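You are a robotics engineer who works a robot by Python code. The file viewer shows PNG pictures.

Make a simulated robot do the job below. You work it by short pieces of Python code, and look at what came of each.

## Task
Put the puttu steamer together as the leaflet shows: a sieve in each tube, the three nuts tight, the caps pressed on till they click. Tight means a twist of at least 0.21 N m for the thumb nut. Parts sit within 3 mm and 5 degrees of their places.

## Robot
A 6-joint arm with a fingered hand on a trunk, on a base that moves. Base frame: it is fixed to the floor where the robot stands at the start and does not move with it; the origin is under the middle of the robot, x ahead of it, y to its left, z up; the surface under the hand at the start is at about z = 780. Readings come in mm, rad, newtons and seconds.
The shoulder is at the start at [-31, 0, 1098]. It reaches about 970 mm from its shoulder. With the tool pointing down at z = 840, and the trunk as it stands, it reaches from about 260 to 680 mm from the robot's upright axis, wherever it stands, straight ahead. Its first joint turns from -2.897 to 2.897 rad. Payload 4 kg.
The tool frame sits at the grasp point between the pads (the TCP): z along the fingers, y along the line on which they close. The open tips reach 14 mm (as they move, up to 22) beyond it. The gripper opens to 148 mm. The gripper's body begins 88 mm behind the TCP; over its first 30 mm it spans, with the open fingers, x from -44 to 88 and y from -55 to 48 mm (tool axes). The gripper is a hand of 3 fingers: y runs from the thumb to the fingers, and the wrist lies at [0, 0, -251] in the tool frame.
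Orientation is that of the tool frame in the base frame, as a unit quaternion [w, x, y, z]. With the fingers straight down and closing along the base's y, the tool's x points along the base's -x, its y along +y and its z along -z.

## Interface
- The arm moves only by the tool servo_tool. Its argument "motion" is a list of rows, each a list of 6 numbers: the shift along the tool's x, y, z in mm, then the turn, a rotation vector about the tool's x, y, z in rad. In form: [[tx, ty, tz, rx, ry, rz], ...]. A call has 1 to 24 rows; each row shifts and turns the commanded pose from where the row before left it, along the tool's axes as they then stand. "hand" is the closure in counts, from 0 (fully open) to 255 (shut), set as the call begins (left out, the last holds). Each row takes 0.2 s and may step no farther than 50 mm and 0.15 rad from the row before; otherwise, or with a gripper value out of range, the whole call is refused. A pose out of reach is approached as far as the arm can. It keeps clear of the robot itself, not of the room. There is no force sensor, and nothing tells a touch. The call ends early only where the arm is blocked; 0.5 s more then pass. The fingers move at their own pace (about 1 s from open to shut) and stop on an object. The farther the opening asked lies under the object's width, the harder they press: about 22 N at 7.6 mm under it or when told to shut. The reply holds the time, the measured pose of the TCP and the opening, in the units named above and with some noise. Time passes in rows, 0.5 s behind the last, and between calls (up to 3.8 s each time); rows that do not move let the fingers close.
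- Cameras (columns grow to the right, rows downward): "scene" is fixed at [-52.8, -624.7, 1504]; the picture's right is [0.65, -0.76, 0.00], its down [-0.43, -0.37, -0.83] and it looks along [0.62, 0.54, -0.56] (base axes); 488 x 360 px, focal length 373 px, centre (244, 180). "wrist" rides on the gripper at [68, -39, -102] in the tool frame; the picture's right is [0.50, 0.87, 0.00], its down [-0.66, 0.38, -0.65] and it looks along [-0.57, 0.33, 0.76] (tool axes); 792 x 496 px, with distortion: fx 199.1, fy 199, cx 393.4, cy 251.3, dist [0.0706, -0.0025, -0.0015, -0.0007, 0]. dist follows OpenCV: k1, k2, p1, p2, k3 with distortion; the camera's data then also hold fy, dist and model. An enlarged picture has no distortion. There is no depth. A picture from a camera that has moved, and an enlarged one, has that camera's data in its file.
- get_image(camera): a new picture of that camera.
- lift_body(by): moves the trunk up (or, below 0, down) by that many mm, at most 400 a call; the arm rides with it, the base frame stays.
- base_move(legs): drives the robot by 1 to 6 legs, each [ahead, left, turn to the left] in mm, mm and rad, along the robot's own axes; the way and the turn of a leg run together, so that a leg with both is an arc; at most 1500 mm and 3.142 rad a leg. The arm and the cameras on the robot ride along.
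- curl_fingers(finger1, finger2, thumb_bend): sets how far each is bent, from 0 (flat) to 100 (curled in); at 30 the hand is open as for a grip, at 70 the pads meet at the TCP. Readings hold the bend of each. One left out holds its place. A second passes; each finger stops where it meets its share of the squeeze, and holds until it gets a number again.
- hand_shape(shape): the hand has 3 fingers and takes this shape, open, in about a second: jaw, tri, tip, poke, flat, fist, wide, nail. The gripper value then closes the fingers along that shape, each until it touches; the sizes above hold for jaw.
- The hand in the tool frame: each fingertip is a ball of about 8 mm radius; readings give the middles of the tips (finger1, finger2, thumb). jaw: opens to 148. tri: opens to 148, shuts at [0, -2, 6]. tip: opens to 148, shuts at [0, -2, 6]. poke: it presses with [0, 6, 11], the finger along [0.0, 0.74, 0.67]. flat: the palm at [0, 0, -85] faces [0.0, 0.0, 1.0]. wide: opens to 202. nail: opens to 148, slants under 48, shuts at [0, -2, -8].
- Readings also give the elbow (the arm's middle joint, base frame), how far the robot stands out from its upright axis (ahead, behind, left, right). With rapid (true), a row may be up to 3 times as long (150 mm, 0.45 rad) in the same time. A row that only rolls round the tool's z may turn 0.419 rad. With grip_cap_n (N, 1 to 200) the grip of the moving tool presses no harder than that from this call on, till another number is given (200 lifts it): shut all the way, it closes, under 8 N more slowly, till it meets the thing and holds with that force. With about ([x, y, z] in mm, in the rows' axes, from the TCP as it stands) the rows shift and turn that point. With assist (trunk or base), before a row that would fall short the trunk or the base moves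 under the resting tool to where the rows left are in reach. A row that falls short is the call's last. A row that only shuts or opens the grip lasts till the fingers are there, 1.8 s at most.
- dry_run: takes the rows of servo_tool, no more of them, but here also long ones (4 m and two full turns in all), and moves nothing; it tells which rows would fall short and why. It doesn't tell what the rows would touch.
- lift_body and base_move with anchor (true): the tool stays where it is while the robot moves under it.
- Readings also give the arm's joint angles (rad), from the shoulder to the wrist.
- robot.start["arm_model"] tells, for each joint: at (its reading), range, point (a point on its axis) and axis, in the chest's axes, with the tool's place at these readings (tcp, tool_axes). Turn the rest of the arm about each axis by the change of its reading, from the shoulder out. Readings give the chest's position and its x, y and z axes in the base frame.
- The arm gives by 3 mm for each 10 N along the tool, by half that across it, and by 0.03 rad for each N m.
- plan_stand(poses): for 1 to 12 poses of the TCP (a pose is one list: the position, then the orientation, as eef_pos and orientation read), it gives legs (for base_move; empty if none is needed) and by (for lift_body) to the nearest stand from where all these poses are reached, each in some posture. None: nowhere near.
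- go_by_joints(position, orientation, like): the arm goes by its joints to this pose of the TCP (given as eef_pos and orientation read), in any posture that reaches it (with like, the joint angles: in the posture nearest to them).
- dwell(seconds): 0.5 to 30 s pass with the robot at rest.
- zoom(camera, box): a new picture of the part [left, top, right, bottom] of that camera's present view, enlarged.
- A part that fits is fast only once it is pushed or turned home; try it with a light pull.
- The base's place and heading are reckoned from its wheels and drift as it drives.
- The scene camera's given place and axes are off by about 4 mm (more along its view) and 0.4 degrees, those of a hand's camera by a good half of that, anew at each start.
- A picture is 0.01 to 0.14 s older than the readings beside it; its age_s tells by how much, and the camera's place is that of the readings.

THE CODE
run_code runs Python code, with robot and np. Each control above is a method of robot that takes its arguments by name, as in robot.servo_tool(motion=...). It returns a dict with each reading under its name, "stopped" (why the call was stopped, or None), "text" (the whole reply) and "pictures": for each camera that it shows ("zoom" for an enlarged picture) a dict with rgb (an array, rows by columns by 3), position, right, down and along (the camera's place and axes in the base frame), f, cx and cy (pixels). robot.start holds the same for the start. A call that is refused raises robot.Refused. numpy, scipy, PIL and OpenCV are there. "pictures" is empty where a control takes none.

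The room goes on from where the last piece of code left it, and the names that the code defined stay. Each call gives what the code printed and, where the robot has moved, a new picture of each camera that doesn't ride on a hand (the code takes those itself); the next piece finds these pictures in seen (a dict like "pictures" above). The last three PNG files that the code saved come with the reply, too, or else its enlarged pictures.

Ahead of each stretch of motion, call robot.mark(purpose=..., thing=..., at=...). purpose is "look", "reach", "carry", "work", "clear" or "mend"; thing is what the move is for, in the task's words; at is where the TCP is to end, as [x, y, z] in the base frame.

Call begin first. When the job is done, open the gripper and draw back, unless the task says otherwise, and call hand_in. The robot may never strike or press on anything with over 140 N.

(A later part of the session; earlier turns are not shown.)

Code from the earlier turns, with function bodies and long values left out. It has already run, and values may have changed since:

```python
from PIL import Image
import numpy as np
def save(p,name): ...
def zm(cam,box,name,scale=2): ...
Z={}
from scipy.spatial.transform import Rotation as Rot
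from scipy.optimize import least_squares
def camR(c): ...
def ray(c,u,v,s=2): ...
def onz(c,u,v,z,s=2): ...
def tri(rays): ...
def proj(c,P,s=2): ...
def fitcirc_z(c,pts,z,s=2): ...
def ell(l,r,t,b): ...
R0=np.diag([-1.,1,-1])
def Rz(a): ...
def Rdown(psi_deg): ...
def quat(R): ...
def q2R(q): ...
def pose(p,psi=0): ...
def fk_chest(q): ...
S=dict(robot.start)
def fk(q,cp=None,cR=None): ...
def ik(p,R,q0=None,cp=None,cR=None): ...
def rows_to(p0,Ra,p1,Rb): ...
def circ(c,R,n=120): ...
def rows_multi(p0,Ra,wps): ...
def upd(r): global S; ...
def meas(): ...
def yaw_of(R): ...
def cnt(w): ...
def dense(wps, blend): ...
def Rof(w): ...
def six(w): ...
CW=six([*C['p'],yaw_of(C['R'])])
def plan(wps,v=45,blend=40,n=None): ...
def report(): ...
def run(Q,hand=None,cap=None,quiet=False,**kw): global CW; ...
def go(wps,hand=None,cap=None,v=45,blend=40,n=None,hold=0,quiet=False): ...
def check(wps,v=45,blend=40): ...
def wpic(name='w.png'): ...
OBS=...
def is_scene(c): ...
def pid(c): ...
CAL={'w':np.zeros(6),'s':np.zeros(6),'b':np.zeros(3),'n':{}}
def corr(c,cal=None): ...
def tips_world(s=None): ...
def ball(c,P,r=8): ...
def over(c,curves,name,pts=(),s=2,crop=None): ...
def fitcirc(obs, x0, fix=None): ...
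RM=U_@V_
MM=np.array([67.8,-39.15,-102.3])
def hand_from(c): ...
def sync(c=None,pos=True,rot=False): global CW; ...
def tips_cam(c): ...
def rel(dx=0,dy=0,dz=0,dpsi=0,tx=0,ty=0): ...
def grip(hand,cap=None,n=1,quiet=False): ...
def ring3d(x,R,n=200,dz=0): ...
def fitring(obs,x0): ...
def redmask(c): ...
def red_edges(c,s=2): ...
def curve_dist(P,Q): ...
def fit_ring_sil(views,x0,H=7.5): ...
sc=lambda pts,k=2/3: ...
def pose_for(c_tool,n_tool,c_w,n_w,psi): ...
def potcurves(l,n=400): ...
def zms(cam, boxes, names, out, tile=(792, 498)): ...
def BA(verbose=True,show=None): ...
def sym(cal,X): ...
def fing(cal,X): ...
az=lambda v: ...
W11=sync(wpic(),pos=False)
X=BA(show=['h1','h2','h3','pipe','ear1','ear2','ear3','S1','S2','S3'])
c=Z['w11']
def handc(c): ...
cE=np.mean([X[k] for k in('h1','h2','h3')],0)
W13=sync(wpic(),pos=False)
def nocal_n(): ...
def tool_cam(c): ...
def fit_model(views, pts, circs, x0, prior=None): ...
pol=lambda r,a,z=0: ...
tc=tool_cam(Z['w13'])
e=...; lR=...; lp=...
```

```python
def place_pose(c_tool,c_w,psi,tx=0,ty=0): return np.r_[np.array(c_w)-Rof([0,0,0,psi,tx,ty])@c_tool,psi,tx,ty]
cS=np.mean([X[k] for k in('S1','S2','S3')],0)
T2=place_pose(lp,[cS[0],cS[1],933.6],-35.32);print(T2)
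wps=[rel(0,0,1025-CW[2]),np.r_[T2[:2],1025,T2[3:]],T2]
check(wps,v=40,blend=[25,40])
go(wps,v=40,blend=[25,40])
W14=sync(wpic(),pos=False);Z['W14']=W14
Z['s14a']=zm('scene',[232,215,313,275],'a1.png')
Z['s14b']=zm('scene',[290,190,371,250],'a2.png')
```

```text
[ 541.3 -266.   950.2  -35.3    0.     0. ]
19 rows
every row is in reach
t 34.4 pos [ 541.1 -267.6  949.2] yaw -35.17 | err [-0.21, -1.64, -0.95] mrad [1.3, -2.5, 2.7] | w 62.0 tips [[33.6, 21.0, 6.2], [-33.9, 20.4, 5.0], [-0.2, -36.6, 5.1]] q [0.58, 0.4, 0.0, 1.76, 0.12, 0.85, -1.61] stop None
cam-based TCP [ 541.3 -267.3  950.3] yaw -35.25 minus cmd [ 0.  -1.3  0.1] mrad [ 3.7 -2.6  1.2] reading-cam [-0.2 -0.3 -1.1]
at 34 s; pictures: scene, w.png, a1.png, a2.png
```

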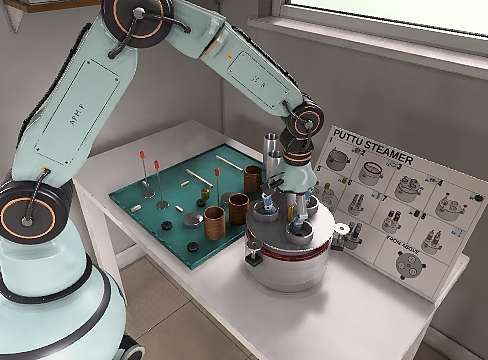

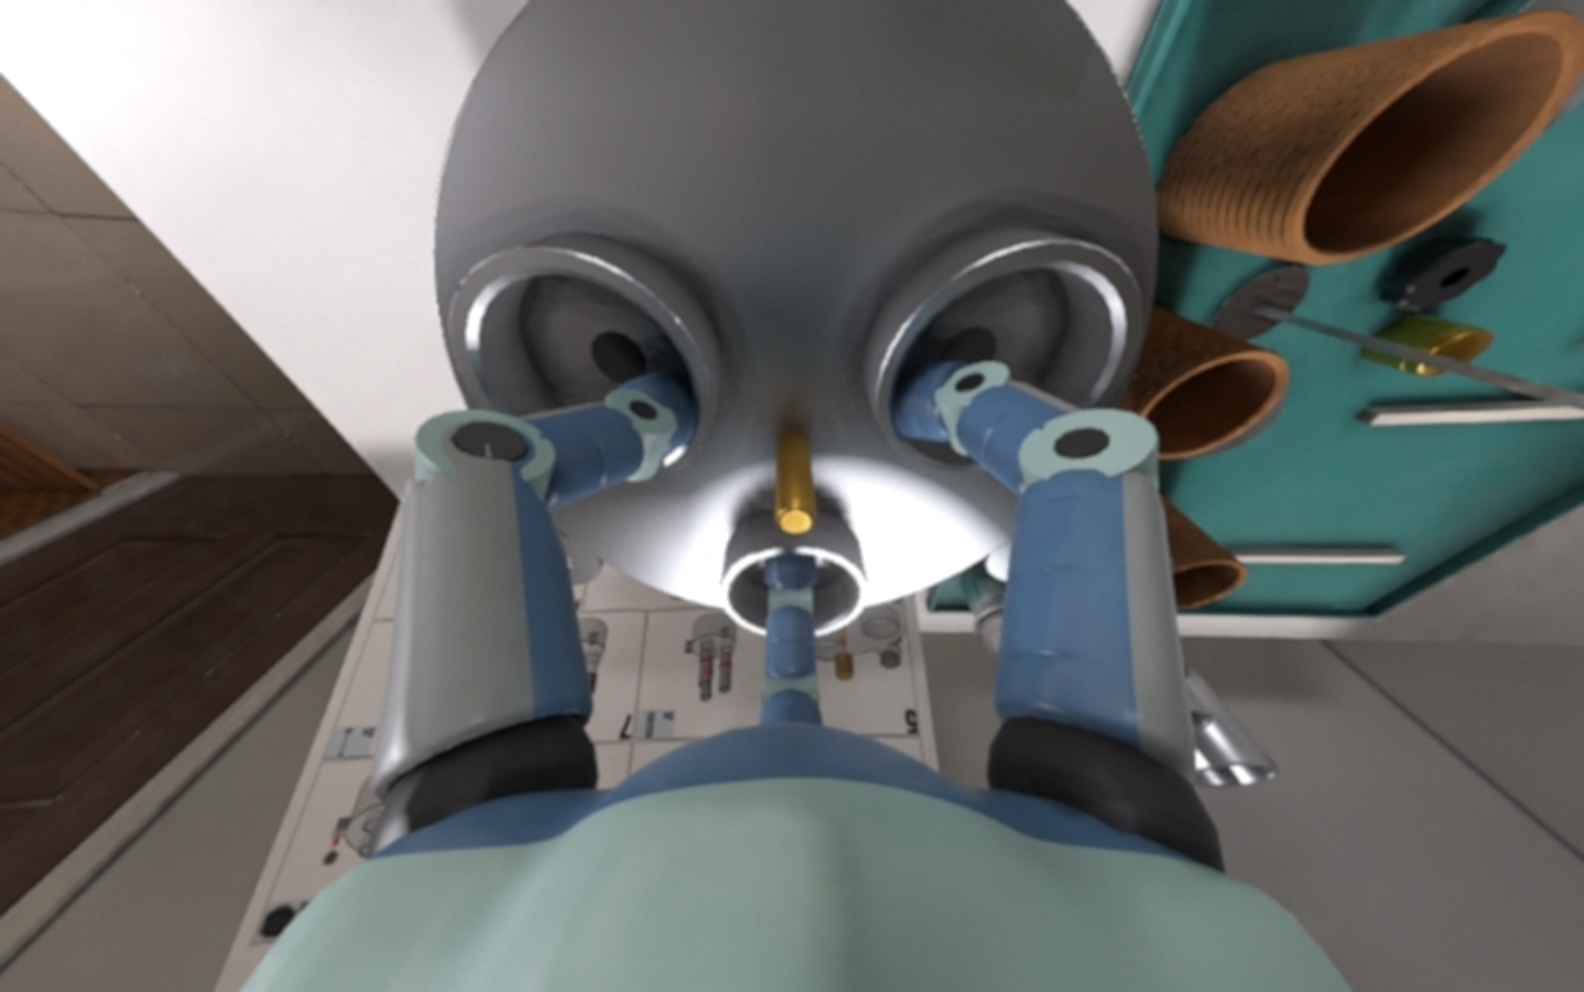

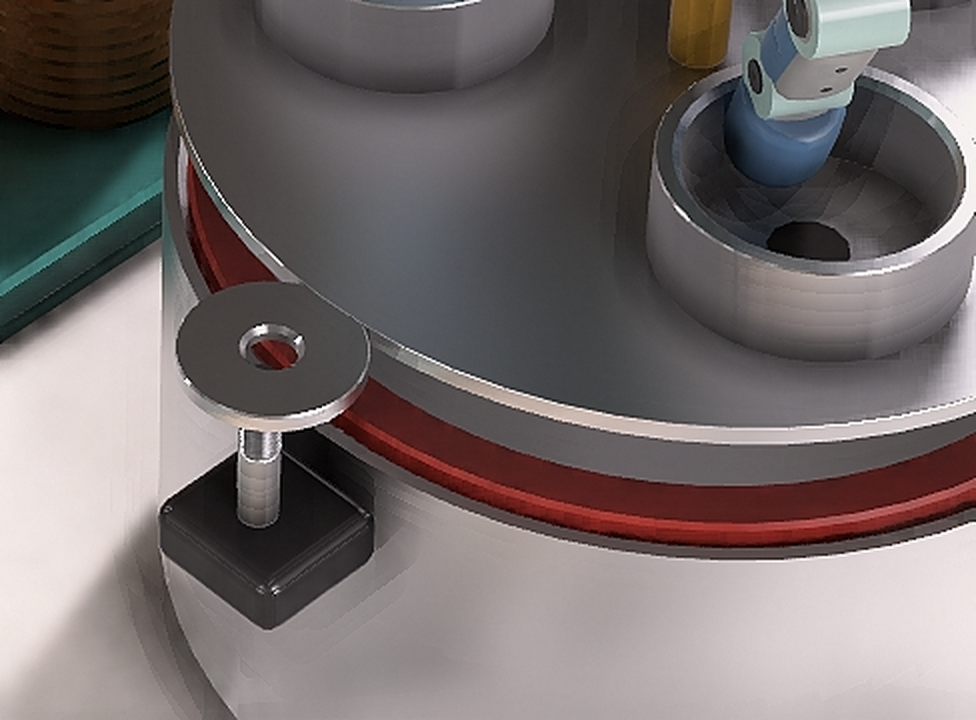

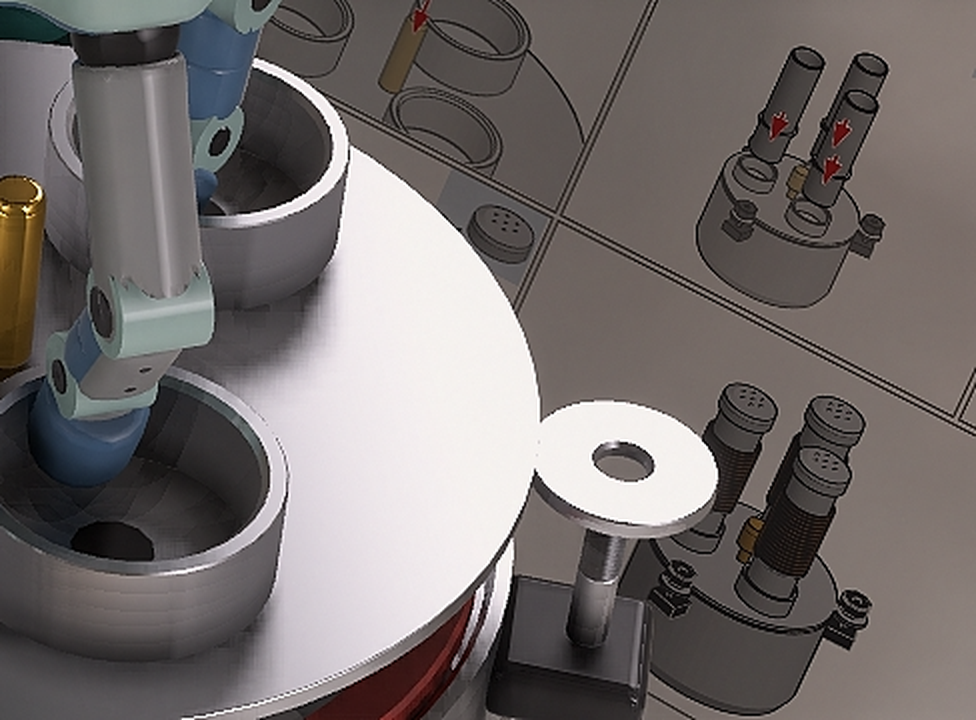

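```python
Z['w14a']=zm('wrist',[580,90,792,330],'a1.png')
Z['w14b']=zm('wrist',[270,280,490,390],'a2.png')
ph,Rh=handc(W14)
for nm,a,cam,uv,st in (('E1',210,'s14a',(272,347),'S1'),('E2',330,'s14b',(623,461),'S2')):
    E=ph+Rh@(lp+lR@pol(121,a,-0.5));Es=onz(corr(Z[cam]),*uv,E[2])
    print(nm,'hand',E,'scene',Es,'stud',X[st],'d hand',(E-X[st])[:2],'d scene',(Es-X[st])[:2])
print((ph+Rh@(lp+lR@pol(121,90,-0.5))-X['S3']))
```

```text
E1 hand [ 421.3 -254.6  933.1] scene [ 419.8 -256.5  933.1] stud [ 421.3 -253.2  923.1] d hand [ 0.  -1.4] d scene [-1.6 -3.3]
E2 hand [ 592.3 -375.8  932.5] scene [ 592.7 -374.8  932.5] stud [ 592.1 -374.6  923.1] d hand [ 0.2 -1.2] d scene [ 0.6 -0.2]
[-0.  -1.2 10.9]
at 34 s; pictures: a1.png, a2.png
```

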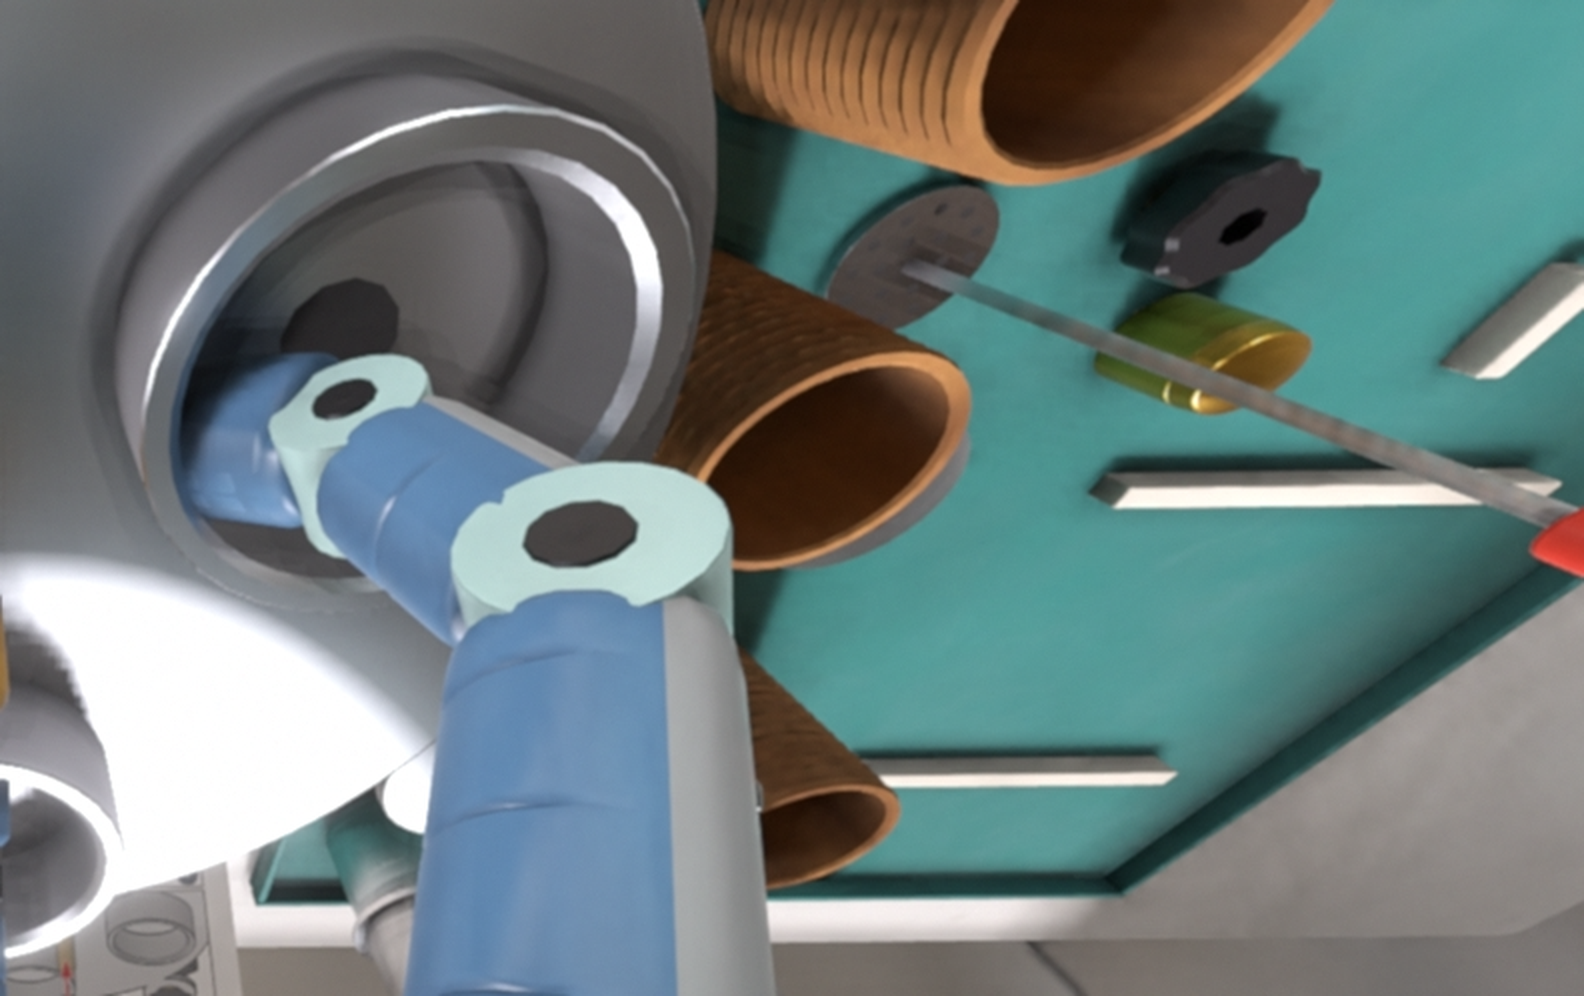

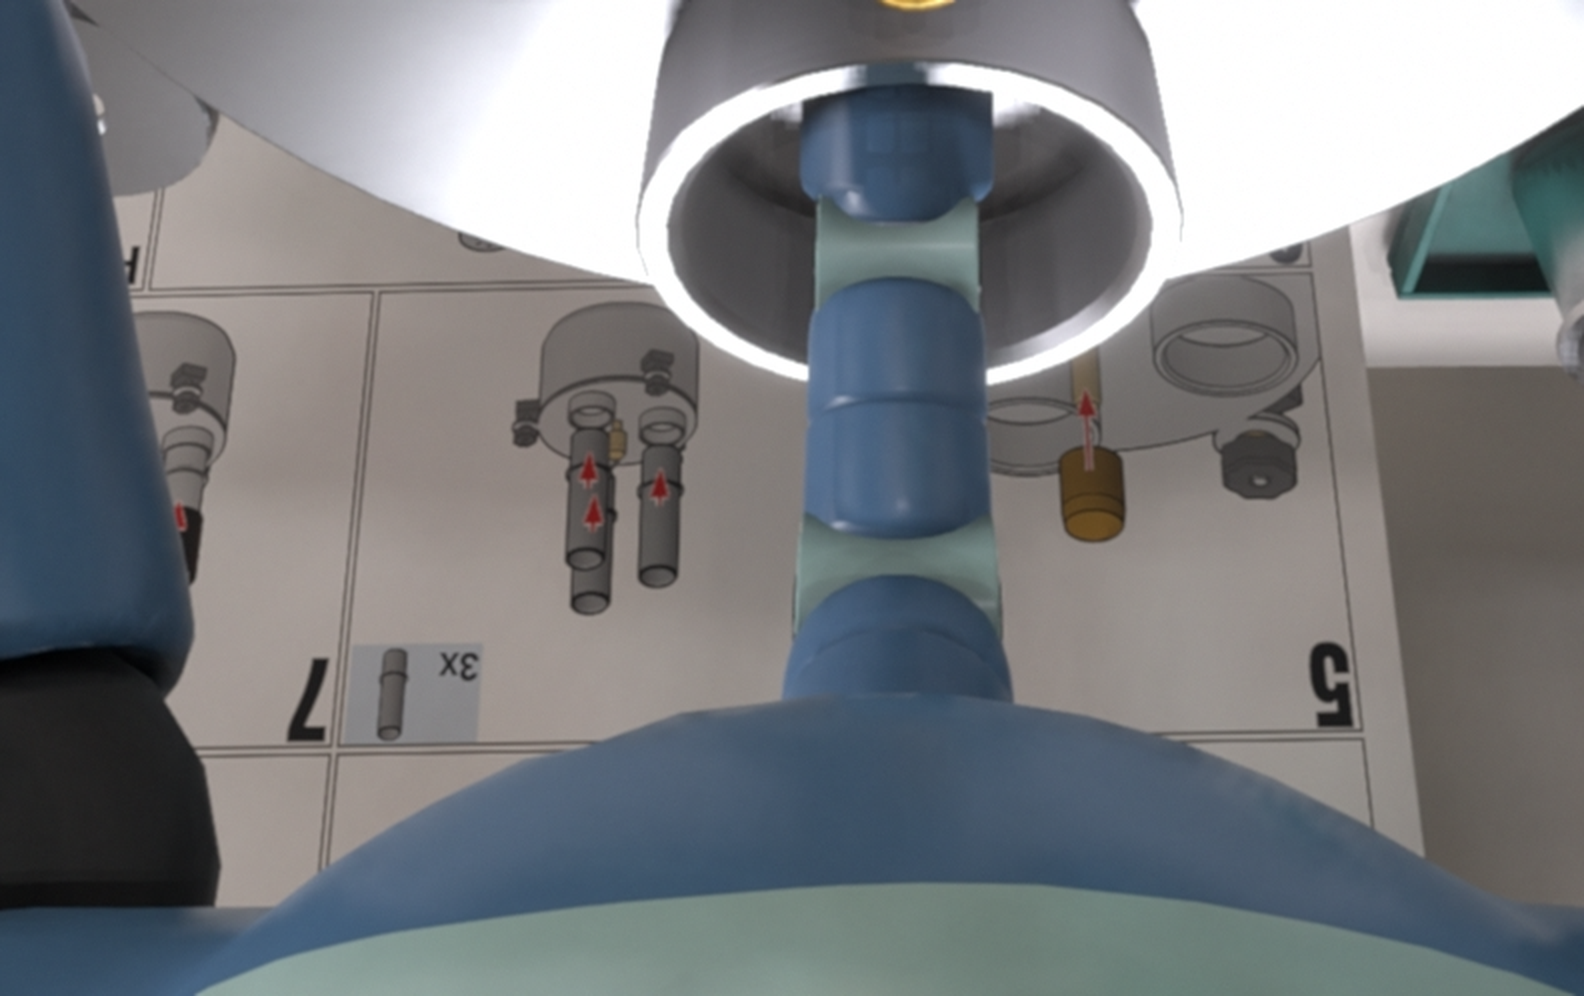

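```python
Z['w14']=zm('wrist',[200,90,590,340],'a1.png')
a=np.dstack([np.asarray(Z['w13']['rgb']).mean(2),np.asarray(Z['w14']['rgb']).mean(2),np.asarray(Z['w14']['rgb']).mean(2)]).astype(np.uint8)
Image.fromarray(a).resize((1584,996),Image.LANCZOS).save('a2.png')
```

```text
at 34 s; pictures: a1.png, a2.png
```

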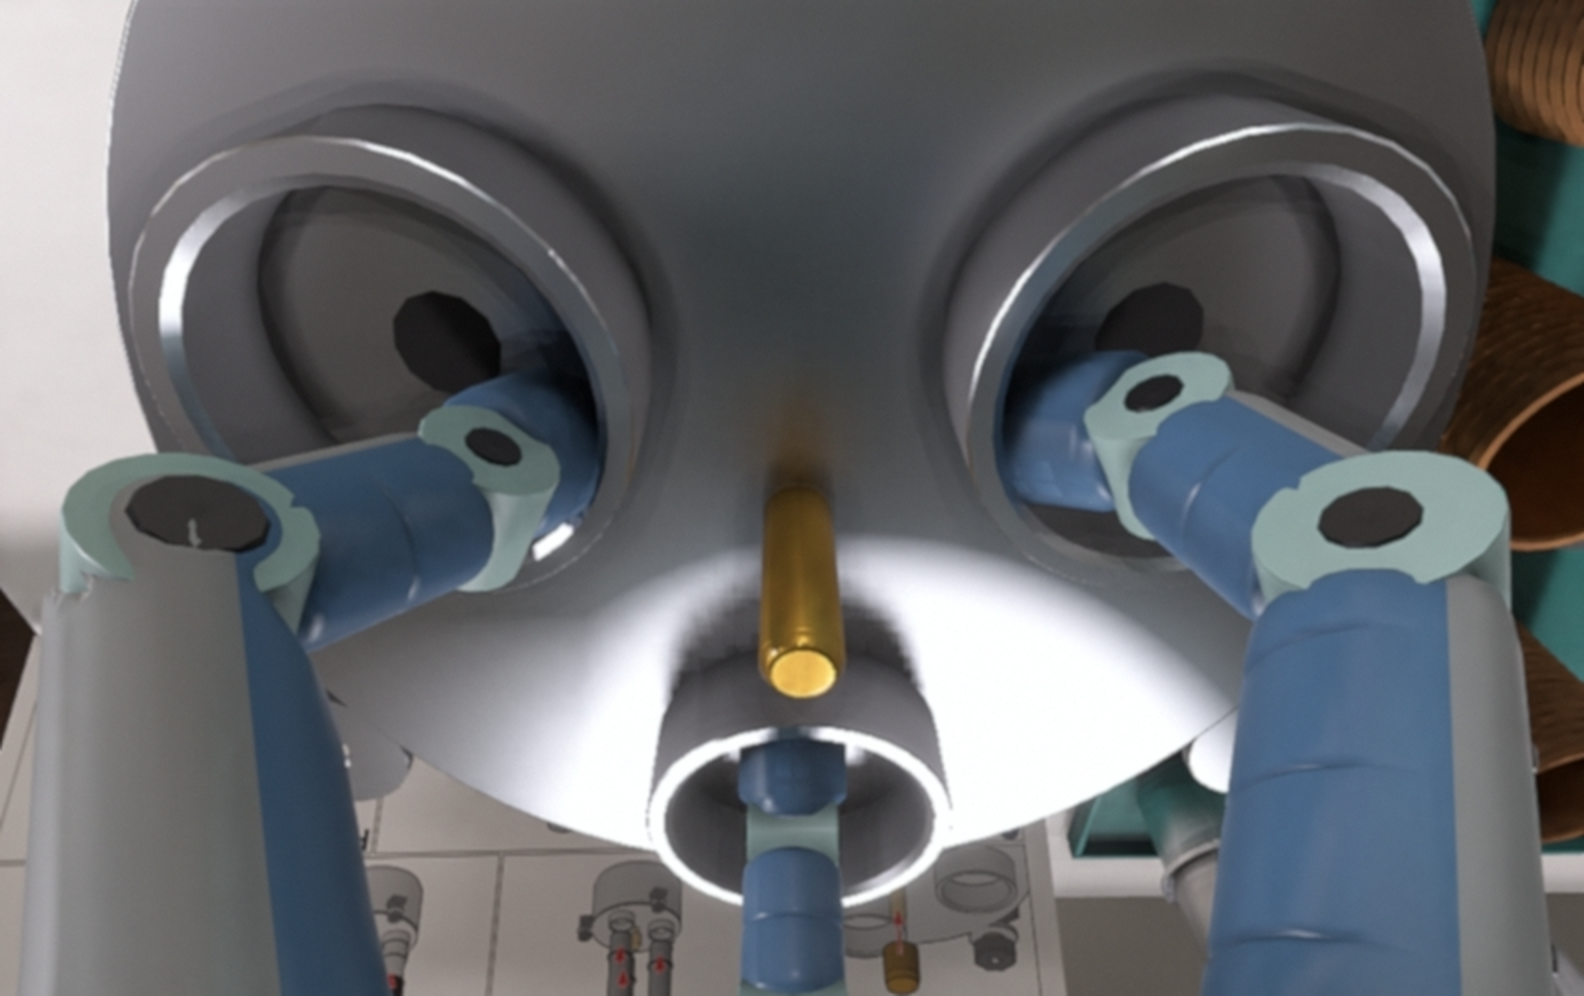

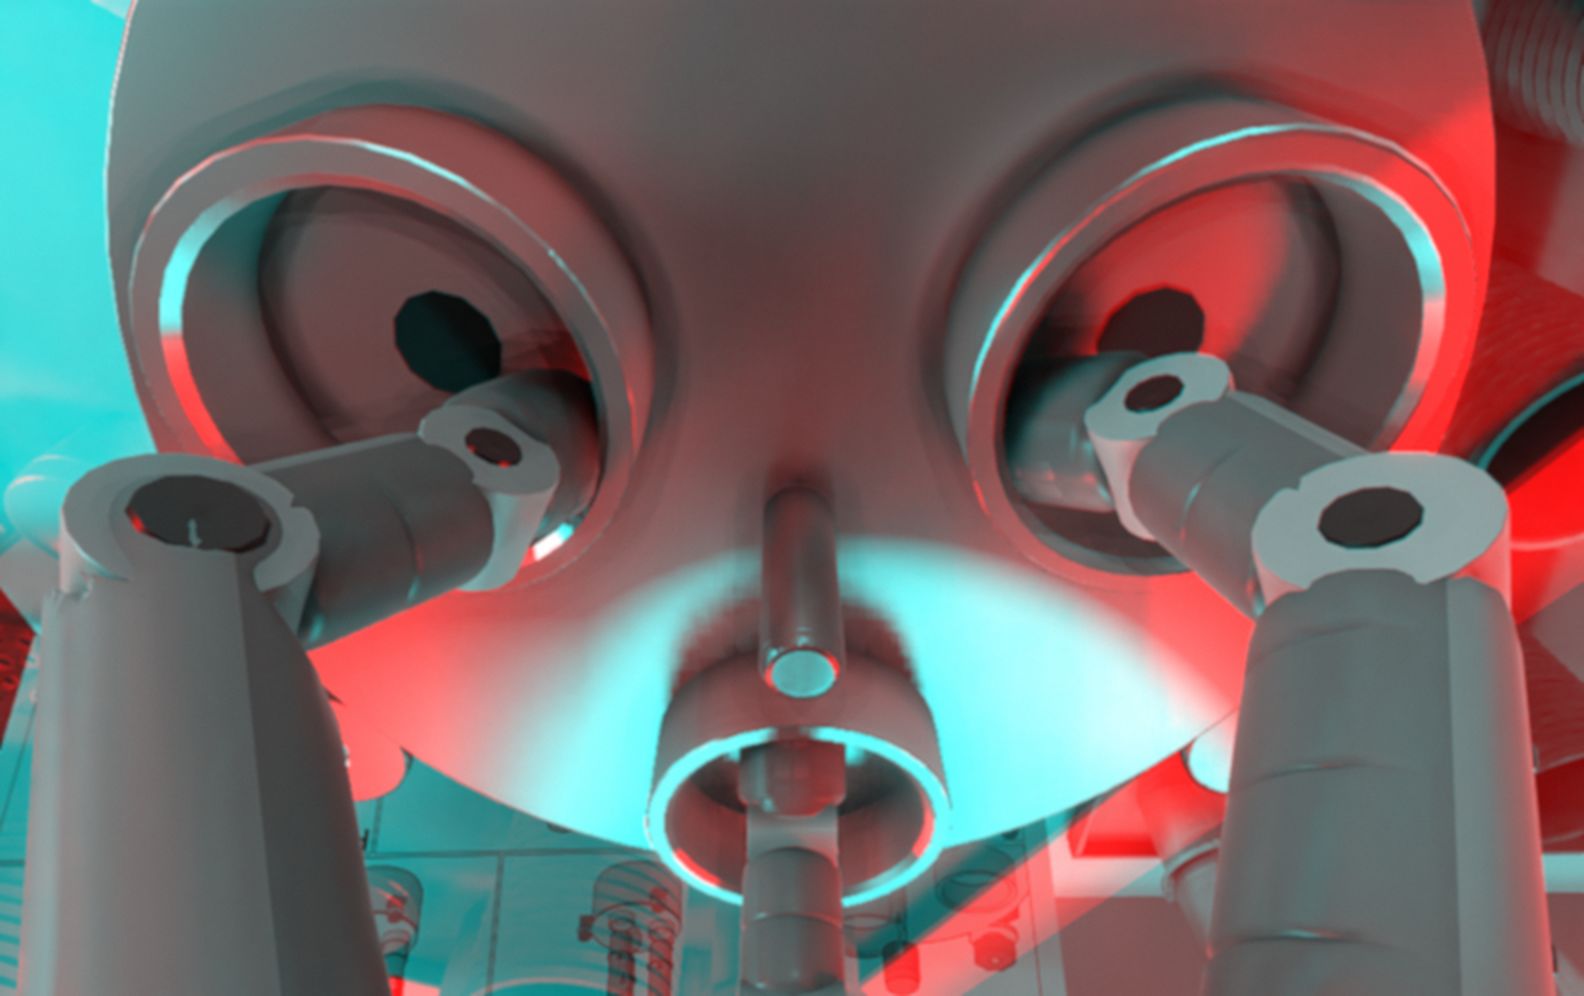

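```python
tc=tool_cam(Z['w14'])
lp,lR,e=fit_model(R0.T,[(tc,np.array([0,0,39.3]),802,673),(tc,pol(60,270),447,342)],
 [(tc,pol(60,270,20.4),30,[(131,290),(300,136),(161,205),(634,420),(520,222)]),(tc,pol(60,150,20.4),30,[(969,440),(1300,125),(1476,280),(1100,203),(1050,561)]),(tc,pol(60,30,20.4),30,[(647,815),(953,815),(800,726),(703,886),(894,886)])],np.r_[0,0,18,0,0,0])
print(lp,np.round(np.degrees(Rot.from_matrix(R0@lR).as_rotvec()),2).tolist(),e)
OBS['nut3'].append(('w14a',1243,227));OBS['corner'].append(('w14a',1124,896));OBS['Lb'].append(('w14b',376,291))
X=BA(show=['S1','S2','S3'])
ph,Rh=handc(W14);print(ph,yaw_of(Rh))
cw=ph+Rh@lp;Rw=Rh@lR
def prior(x): return np.r_[(x[:3]-cw)/[.8,.8,.8]*.25,x[3:]/[.004,.004,.004]*.25]
p_,R_,e=fit_model(Rw,[(corr(Z['s14a']),pol(121,210,-.5),272,347),(corr(Z['s14b']),pol(121,330,-.5),623,461),(corr(Z['s14b']),np.array([0,0,39.3]),20,190)],[],np.r_[cw,0,0,0],prior)
print(p_,e)
for a,st in ((210,'S1'),(330,'S2'),(90,'S3')): print(st,cw+Rw@pol(121,a,-.5)-X[st],p_+R_@pol(121,a,-.5)-X[st])
```

```text
[ 0.6  1.4 16.5] [0.14, 0.06, 0.42] [ 0.   0.1 -0.  -0.2  0.  -0.1  0.2 -0.1 -0.1  0.2 -0.2  0.2 -0.  -0.1 -0.1 -0.4  0.2  0.3 -0.5 -0.1 -0. ]
w [-0.8  2.2  1.8 -0.6 -0.6  2.8] [0.3 0.6 1.1 1.1 1.4 1.3] 
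s [ 2.   0.7 -0.3  5.3  6.7 -6.2] [1.7 1.5 1.9 1.2 1.6 1.2] 
b [ 1.5  0.3 -0.2]
  n [ 269.7  185.  1255. ] [-0.1  0.3  0.   0.1  1.7  1.3]
  n [ 410.6  185.7 1254.5] [ 0.   0.2 -0.3 -0.4 -0.5  1.1]
  n [ 463.1 -260.5 1052.4] [ 0.2 -0.5  0.8  0.5 -0.8 -0.9]
  n [ 516.4  287.8 1086.8] [-0.7 -0.1 -0.8 -0.4 -1.8 -0.9]
  n [525.6 285.9 909.4] [ 0.5  0.7 -0.5  0.3  0.8 -1.1]
  n [ 620.1  -78.8 1132.3] [ 0.4  0.4  0.3 -0.3  0.9  1.3]
  n [ 621.8 -205.9 1020.1] [ 0.2 -0.2 -0.2  0.2  0.2 -0. ]
  n [ 632.3 -201.6 1033.6] [-0.6 -0.   0.2 -0.1 -0.4 -0.2]
  n [698.9 245.3 974.4] [-0.1 -0.6  0.7 -0.1 -0.1 -0.1]
S1 [ 421.2 -253.6  923. ] [0.7 0.7 1.2]
S2 [ 591.9 -375.1  923. ] [0.8 0.8 1.2]
S3 [ 611.8 -166.4  923. ] [0.6 0.6 1.2]
big []
[ 541.5 -267.2  949.3] -35.24157587905504
[ 541.8 -265.8  932.4] [ 0.1 -0.   0.1  0.  -0.2 -0.1 -0.2  0.3  0.  -0.  -0.1 -0.1  0.  -0.1  0.1]
S1 [ 0.1 -1.8  9. ] [ 0.  -2.3  8.4]
S2 [1.4 0.  8.8] [ 1.6 -0.1  8.5]
S3 [-0.9  0.1 10. ] [-1.1  0.   9.9]
at 34 s; pictures: none, as the robot has not moved
```

```python
go([rel(-0.2,0.8,-3,-0.75)],n=2)
W15=sync(pos=False)
Z['s15a']=zm('scene',[232,215,313,275],'a1.png')
Z['s15b']=zm('scene',[290,190,371,250],'a2.png')
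```

```text
t 35.0 pos [ 539.5 -266.1  947. ] yaw -35.75 | err [-1.61, -0.94, -0.15] mrad [1.3, -2.5, 5.6] | w 62.0 tips [[33.6, 21.0, 6.2], [-33.9, 20.4, 5.0], [-0.2, -36.6, 5.1]] q [0.58, 0.41, 0.0, 1.76, 0.12, 0.84, -1.6] stop None
cam-based TCP [ 542.  -266.1  946.2] yaw -35.77 minus cmd [ 0.9 -0.9 -1. ] mrad [ 2.1 -1.   5.2] reading-cam [-2.5 -0.   0.8]
at 35 s; pictures: scene, a1.png, a2.png
```

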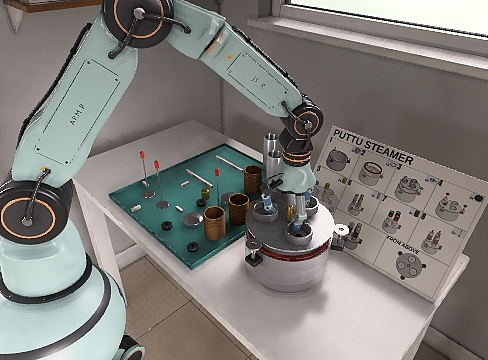

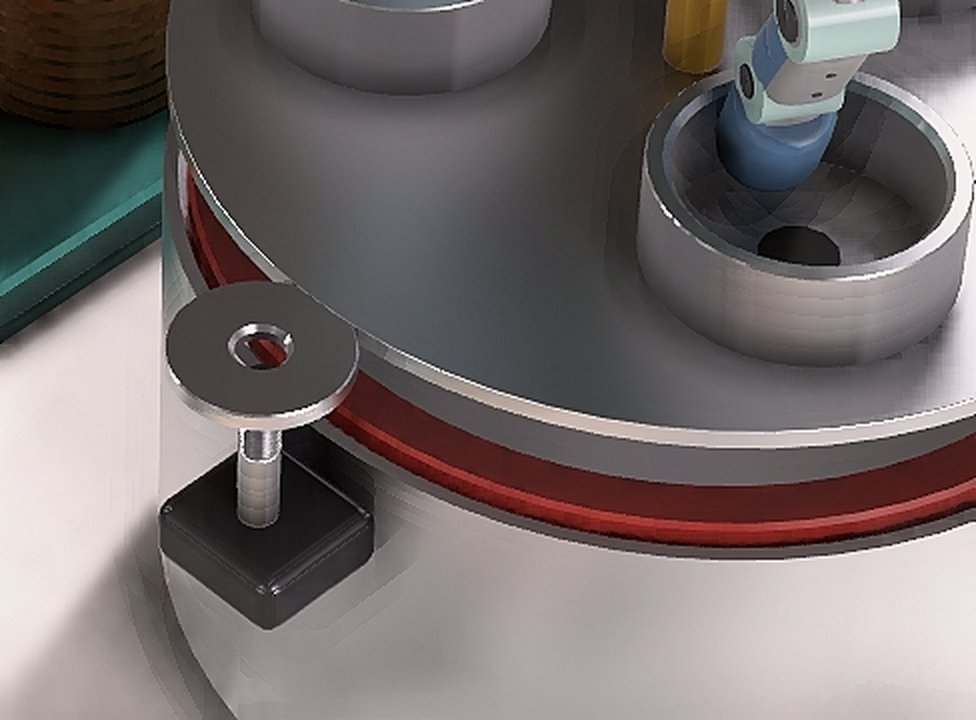

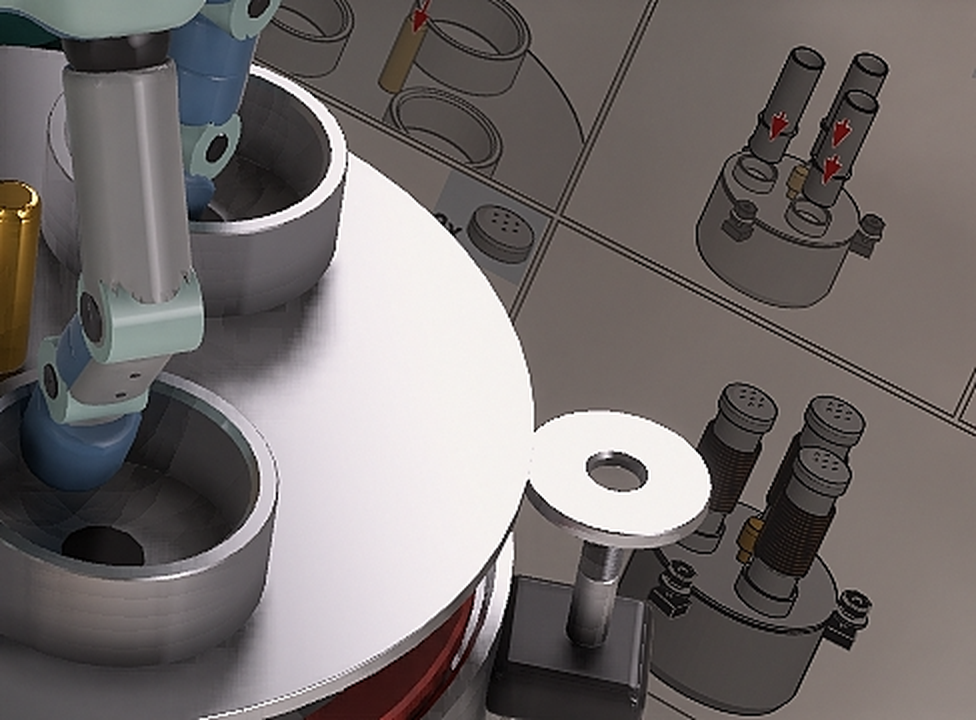

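```python
for z in (928.5,929.5,930.5):
    print(z,(onz(corr(Z['s15a']),261,346,z)-X['S1'])[:2],(onz(corr(Z['s15b']),617,471,z)-X['S2'])[:2])
go([rel(0,0,-9)],v=3)
W16=sync(pos=False)
Z['s16a']=zm('scene',[232,215,313,275],'a1.png')
Z['s16b']=zm('scene',[290,190,371,250],'a2.png')
```

```text
928.5 [1.1 1.2] [1.7 1. ]
929.5 [0.3 0.6] [0.6 0.5]
930.5 [-0.6 -0.1] [-0.6  0.1]
t 36.5 pos [ 541.3 -266.3  938.5] yaw -35.64 | err [0.19, -1.14, 0.35] mrad [1.3, -2.5, 7.5] | w 62.0 tips [[33.6, 21.0, 6.2], [-33.9, 20.4, 5.0], [-0.2, -36.6, 5.1]] q [0.58, 0.42, 0.0, 1.77, 0.12, 0.83, -1.6] stop None
cam-based TCP [ 541.7 -267.6  937.2] yaw -35.73 minus cmd [ 0.6 -2.4 -1. ] mrad [ 2.4 -1.3  6. ] reading-cam [-0.4  1.3  1.3]
at 36 s; pictures: scene, a1.png, a2.png
```

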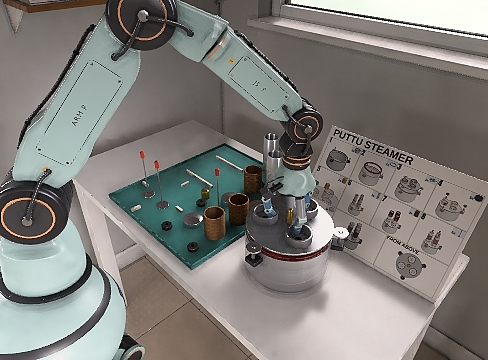

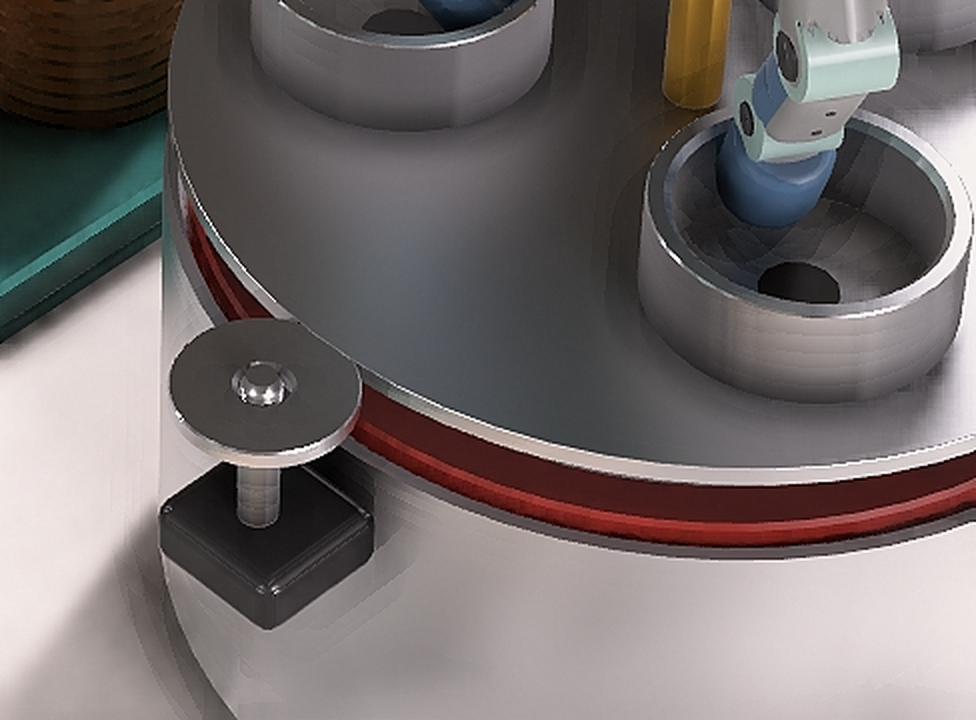

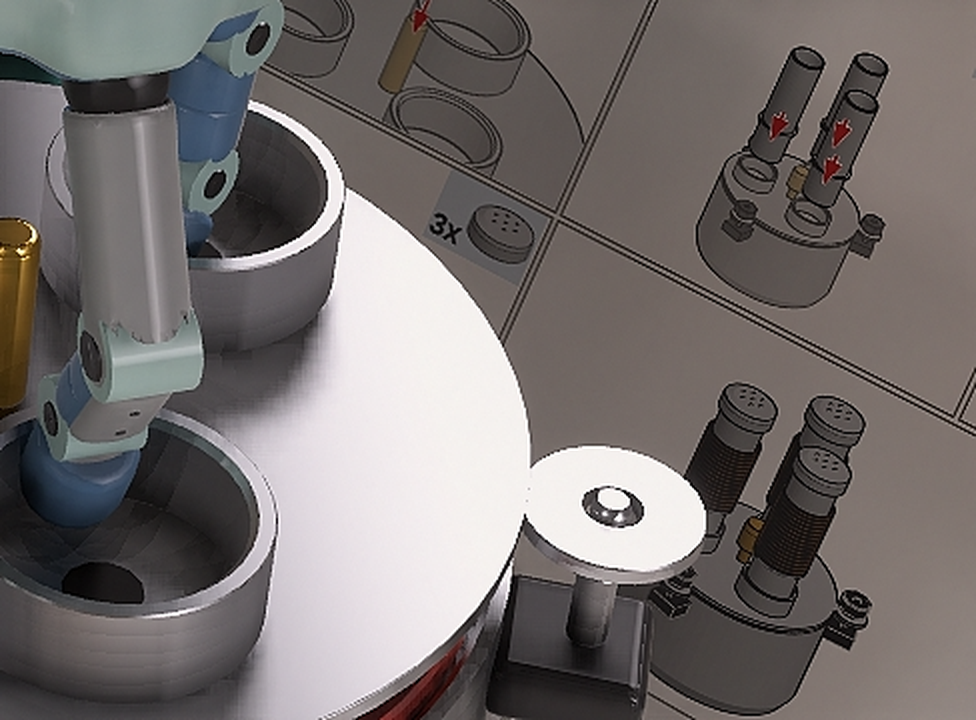

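```python
go([rel(0,0,-18)],v=6)
W17=sync(pos=False)
Z['s17a']=zm('scene',[232,215,313,275],'a1.png')
Z['s17b']=zm('scene',[290,190,371,250],'a2.png')
```

```text
t 37.8 pos [ 541.8 -267.1  923. ] yaw -35.75 | err [0.69, -1.94, 2.85] mrad [1.3, -2.5, 5.6] | w 62.0 tips [[33.6, 21.0, 6.2], [-33.9, 20.4, 5.0], [-0.2, -36.6, 5.1]] q [0.57, 0.45, 0.0, 1.78, 0.12, 0.79, -1.6] stop None
cam-based TCP [ 541.5 -265.5  921.9] yaw -35.72 minus cmd [ 0.4 -0.3  1.7] mrad [2.2 0.1 6.1] reading-cam [ 0.3 -1.6  1.1]
at 38 s; pictures: scene, a1.png, a2.png
```

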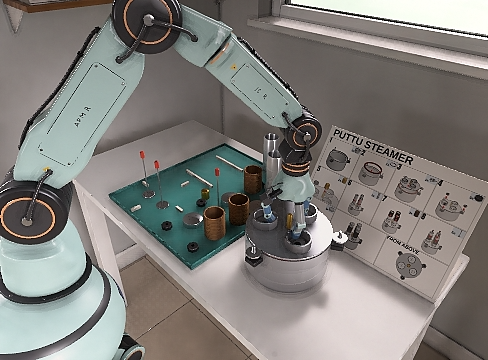

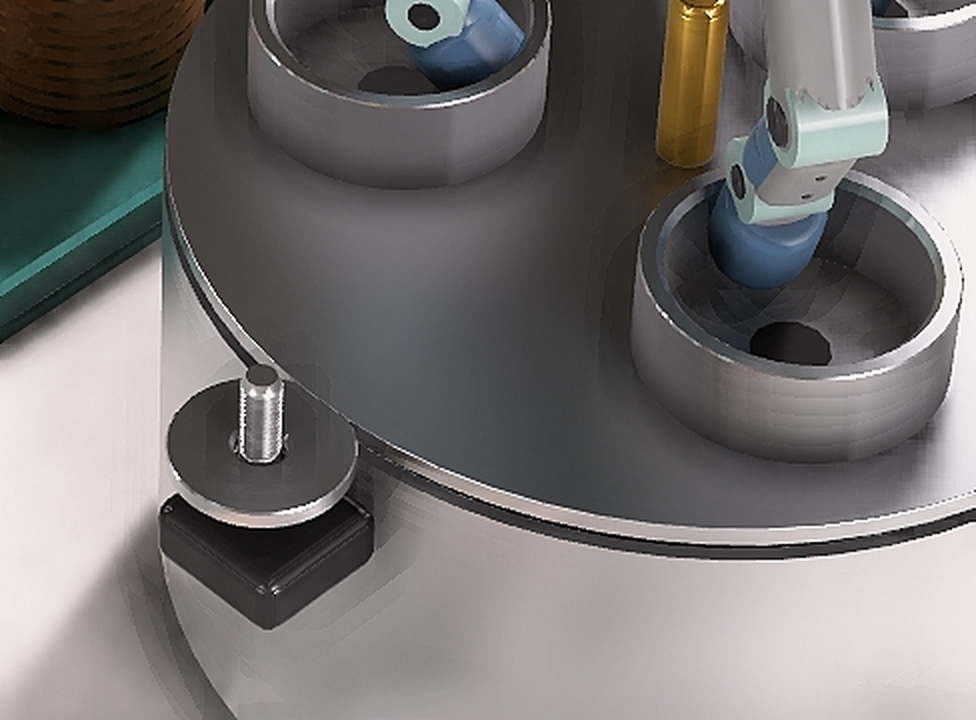

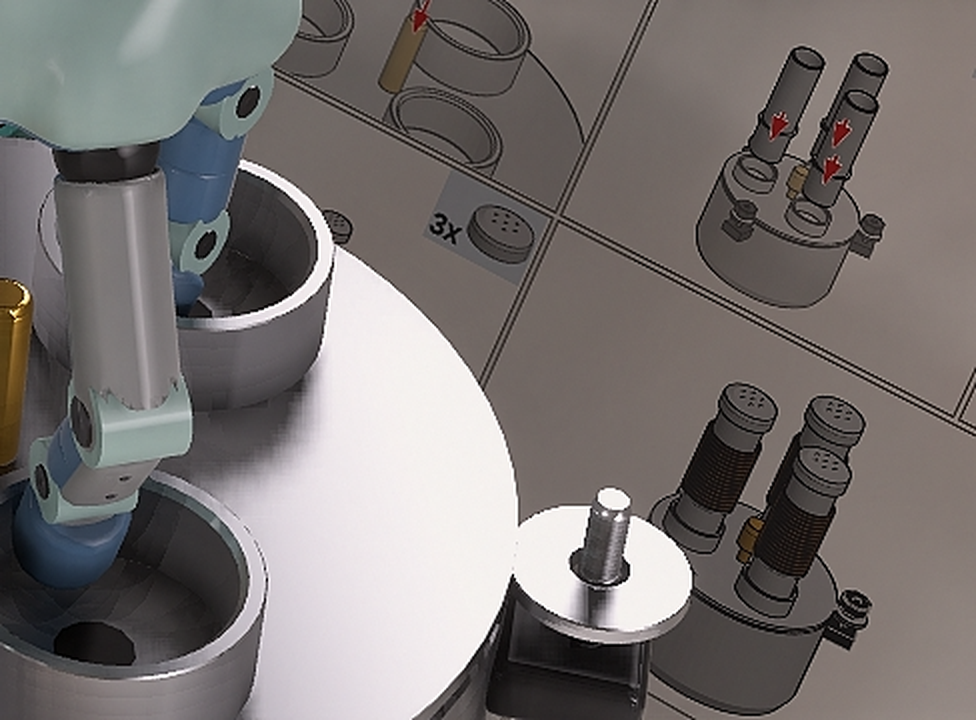

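```python
robot.mark(purpose='clear',thing='lid',at=[541,-265,965])
go([rel(0,0,2)],hand=cnt(96),n=1,hold=1)
n2=X['nut2']
wps=[rel(0,0,50),[n2[0]+10,n2[1]-30,940,20],[n2[0],n2[1],900,20],[n2[0],n2[1],845,20]]
check(wps,blend=[15,40,20])
Q=plan(wps+[[n2[0],n2[1],803,20]],45,[15,40,20,1]);q=np.array(S['joint angles'])
for w in Q[::2]:
    q,e=ik(w[:3],Rof(w),q);print(w[:4],np.round(q,2).tolist(),round(e,2))
Z['n_s']=zm('scene',[155,210,215,255],'a1.png')
```

```text
t 38.7 pos [ 542.  -266.7  921.2] yaw -35.75 | err [0.89, -1.54, -0.95] mrad [0.7, -4.4, 5.6] | w 90.6 tips [[46.0, 28.1, 6.3], [-45.5, 26.3, 6.6], [0.6, -53.0, 5.8]] q [0.57, 0.45, 0.0, 1.78, 0.12, 0.78, -1.6] stop None
12 rows
every row is in reach
[ 541.1 -265.2  944.2  -36.1] [0.58, 0.41, 0.0, 1.77, 0.11, 0.84, -1.59] 0.0
[ 517.6 -228.6  965.7  -24.8] [0.54, 0.29, 0.0, 1.9, 0.11, 0.83, -1.75] 0.0
[ 487.  -181.1  957.3  -10.2] [0.48, 0.2, 0.0, 2.07, 0.11, 0.74, -1.94] 0.0
[ 456.4 -133.6  948.9    4.4] [0.39, 0.11, 0.0, 2.23, 0.1, 0.66, -2.12] 0.0
[424.5 -81.4 933.4  18.8] [0.27, 0.05, 0.0, 2.39, 0.08, 0.56, -2.24] 0.0
[413.9 -53.1 855.8  20. ] [0.18, 0.24, 0.0, 2.48, 0.1, 0.27, -2.2] 0.0
[413.9 -53.1 803.   20. ] [0.18, 0.42, 0.0, 2.47, 0.25, 0.11, -2.34] 0.0
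at 39 s; pictures: scene, a1.png
```

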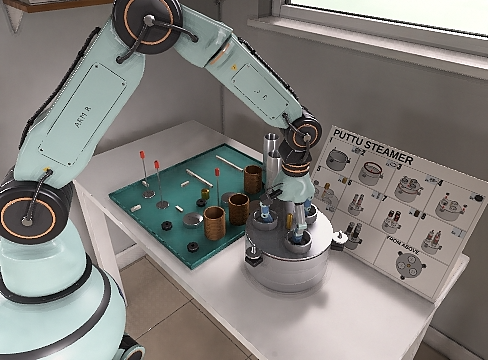

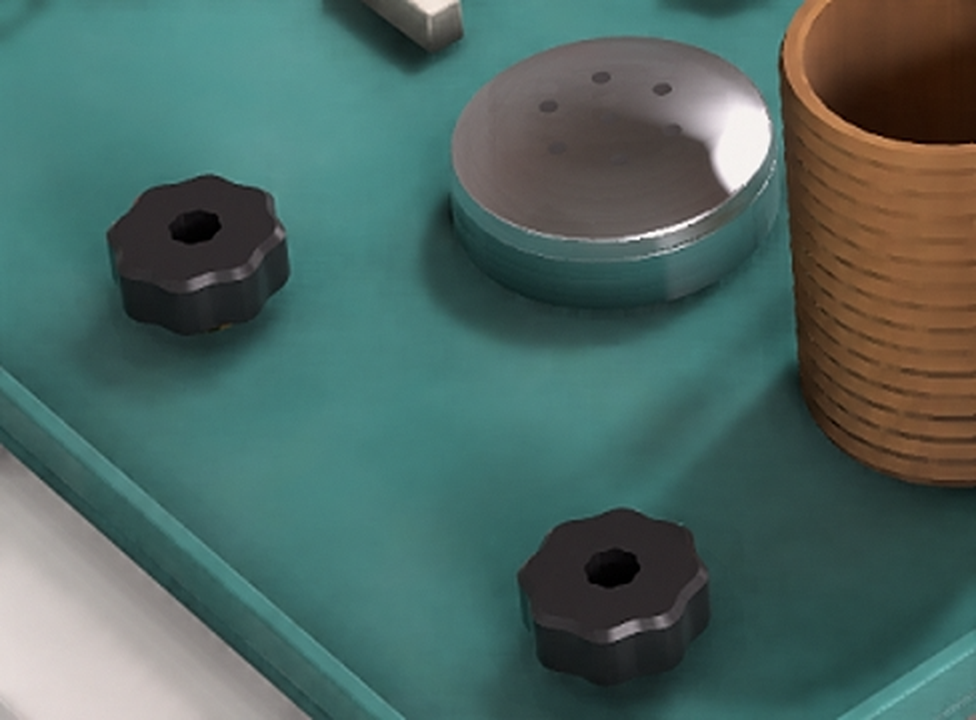

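```python
go([rel(0,0,38)],v=25,quiet=True)
robot.mark(purpose='reach',thing='thumb nut',at=[n2[0],n2[1],805])
go([[525,-240,972,-28],[n2[0]+8,n2[1]-25,945,20],[n2[0],n2[1],900,20],[n2[0],n2[1],840,20]],hand=cnt(50),blend=[15,40,20])
W18=sync(wpic(),pos=False);Z['W18']=W18
Z['w18']=zm('wrist',[320,150,470,260],'a1.png')
Z['s18']=zm('scene',[238,190,356,280],'a2.png',3)
```

```text
t 42.4 pos [411.5 -55.9 840.7] yaw 20.04 | err [-2.36, -2.84, 0.7] mrad [-2.3, 1.6, 0.6] | w 49.7 tips [[27.7, 17.4, 5.5], [-28.8, 15.9, 6.5], [-0.4, -33.3, 5.4]] q [0.18, 0.29, 0.0, 2.48, 0.12, 0.22, -2.22] stop None
cam-based TCP [412.6 -55.3 841.9] yaw 20.06 minus cmd [-1.3 -2.2  1.9] mrad [-2.8 -1.1  1. ] reading-cam [-1.1 -0.6 -1.2]
at 42 s; pictures: scene, w.png, a1.png, a2.png
```

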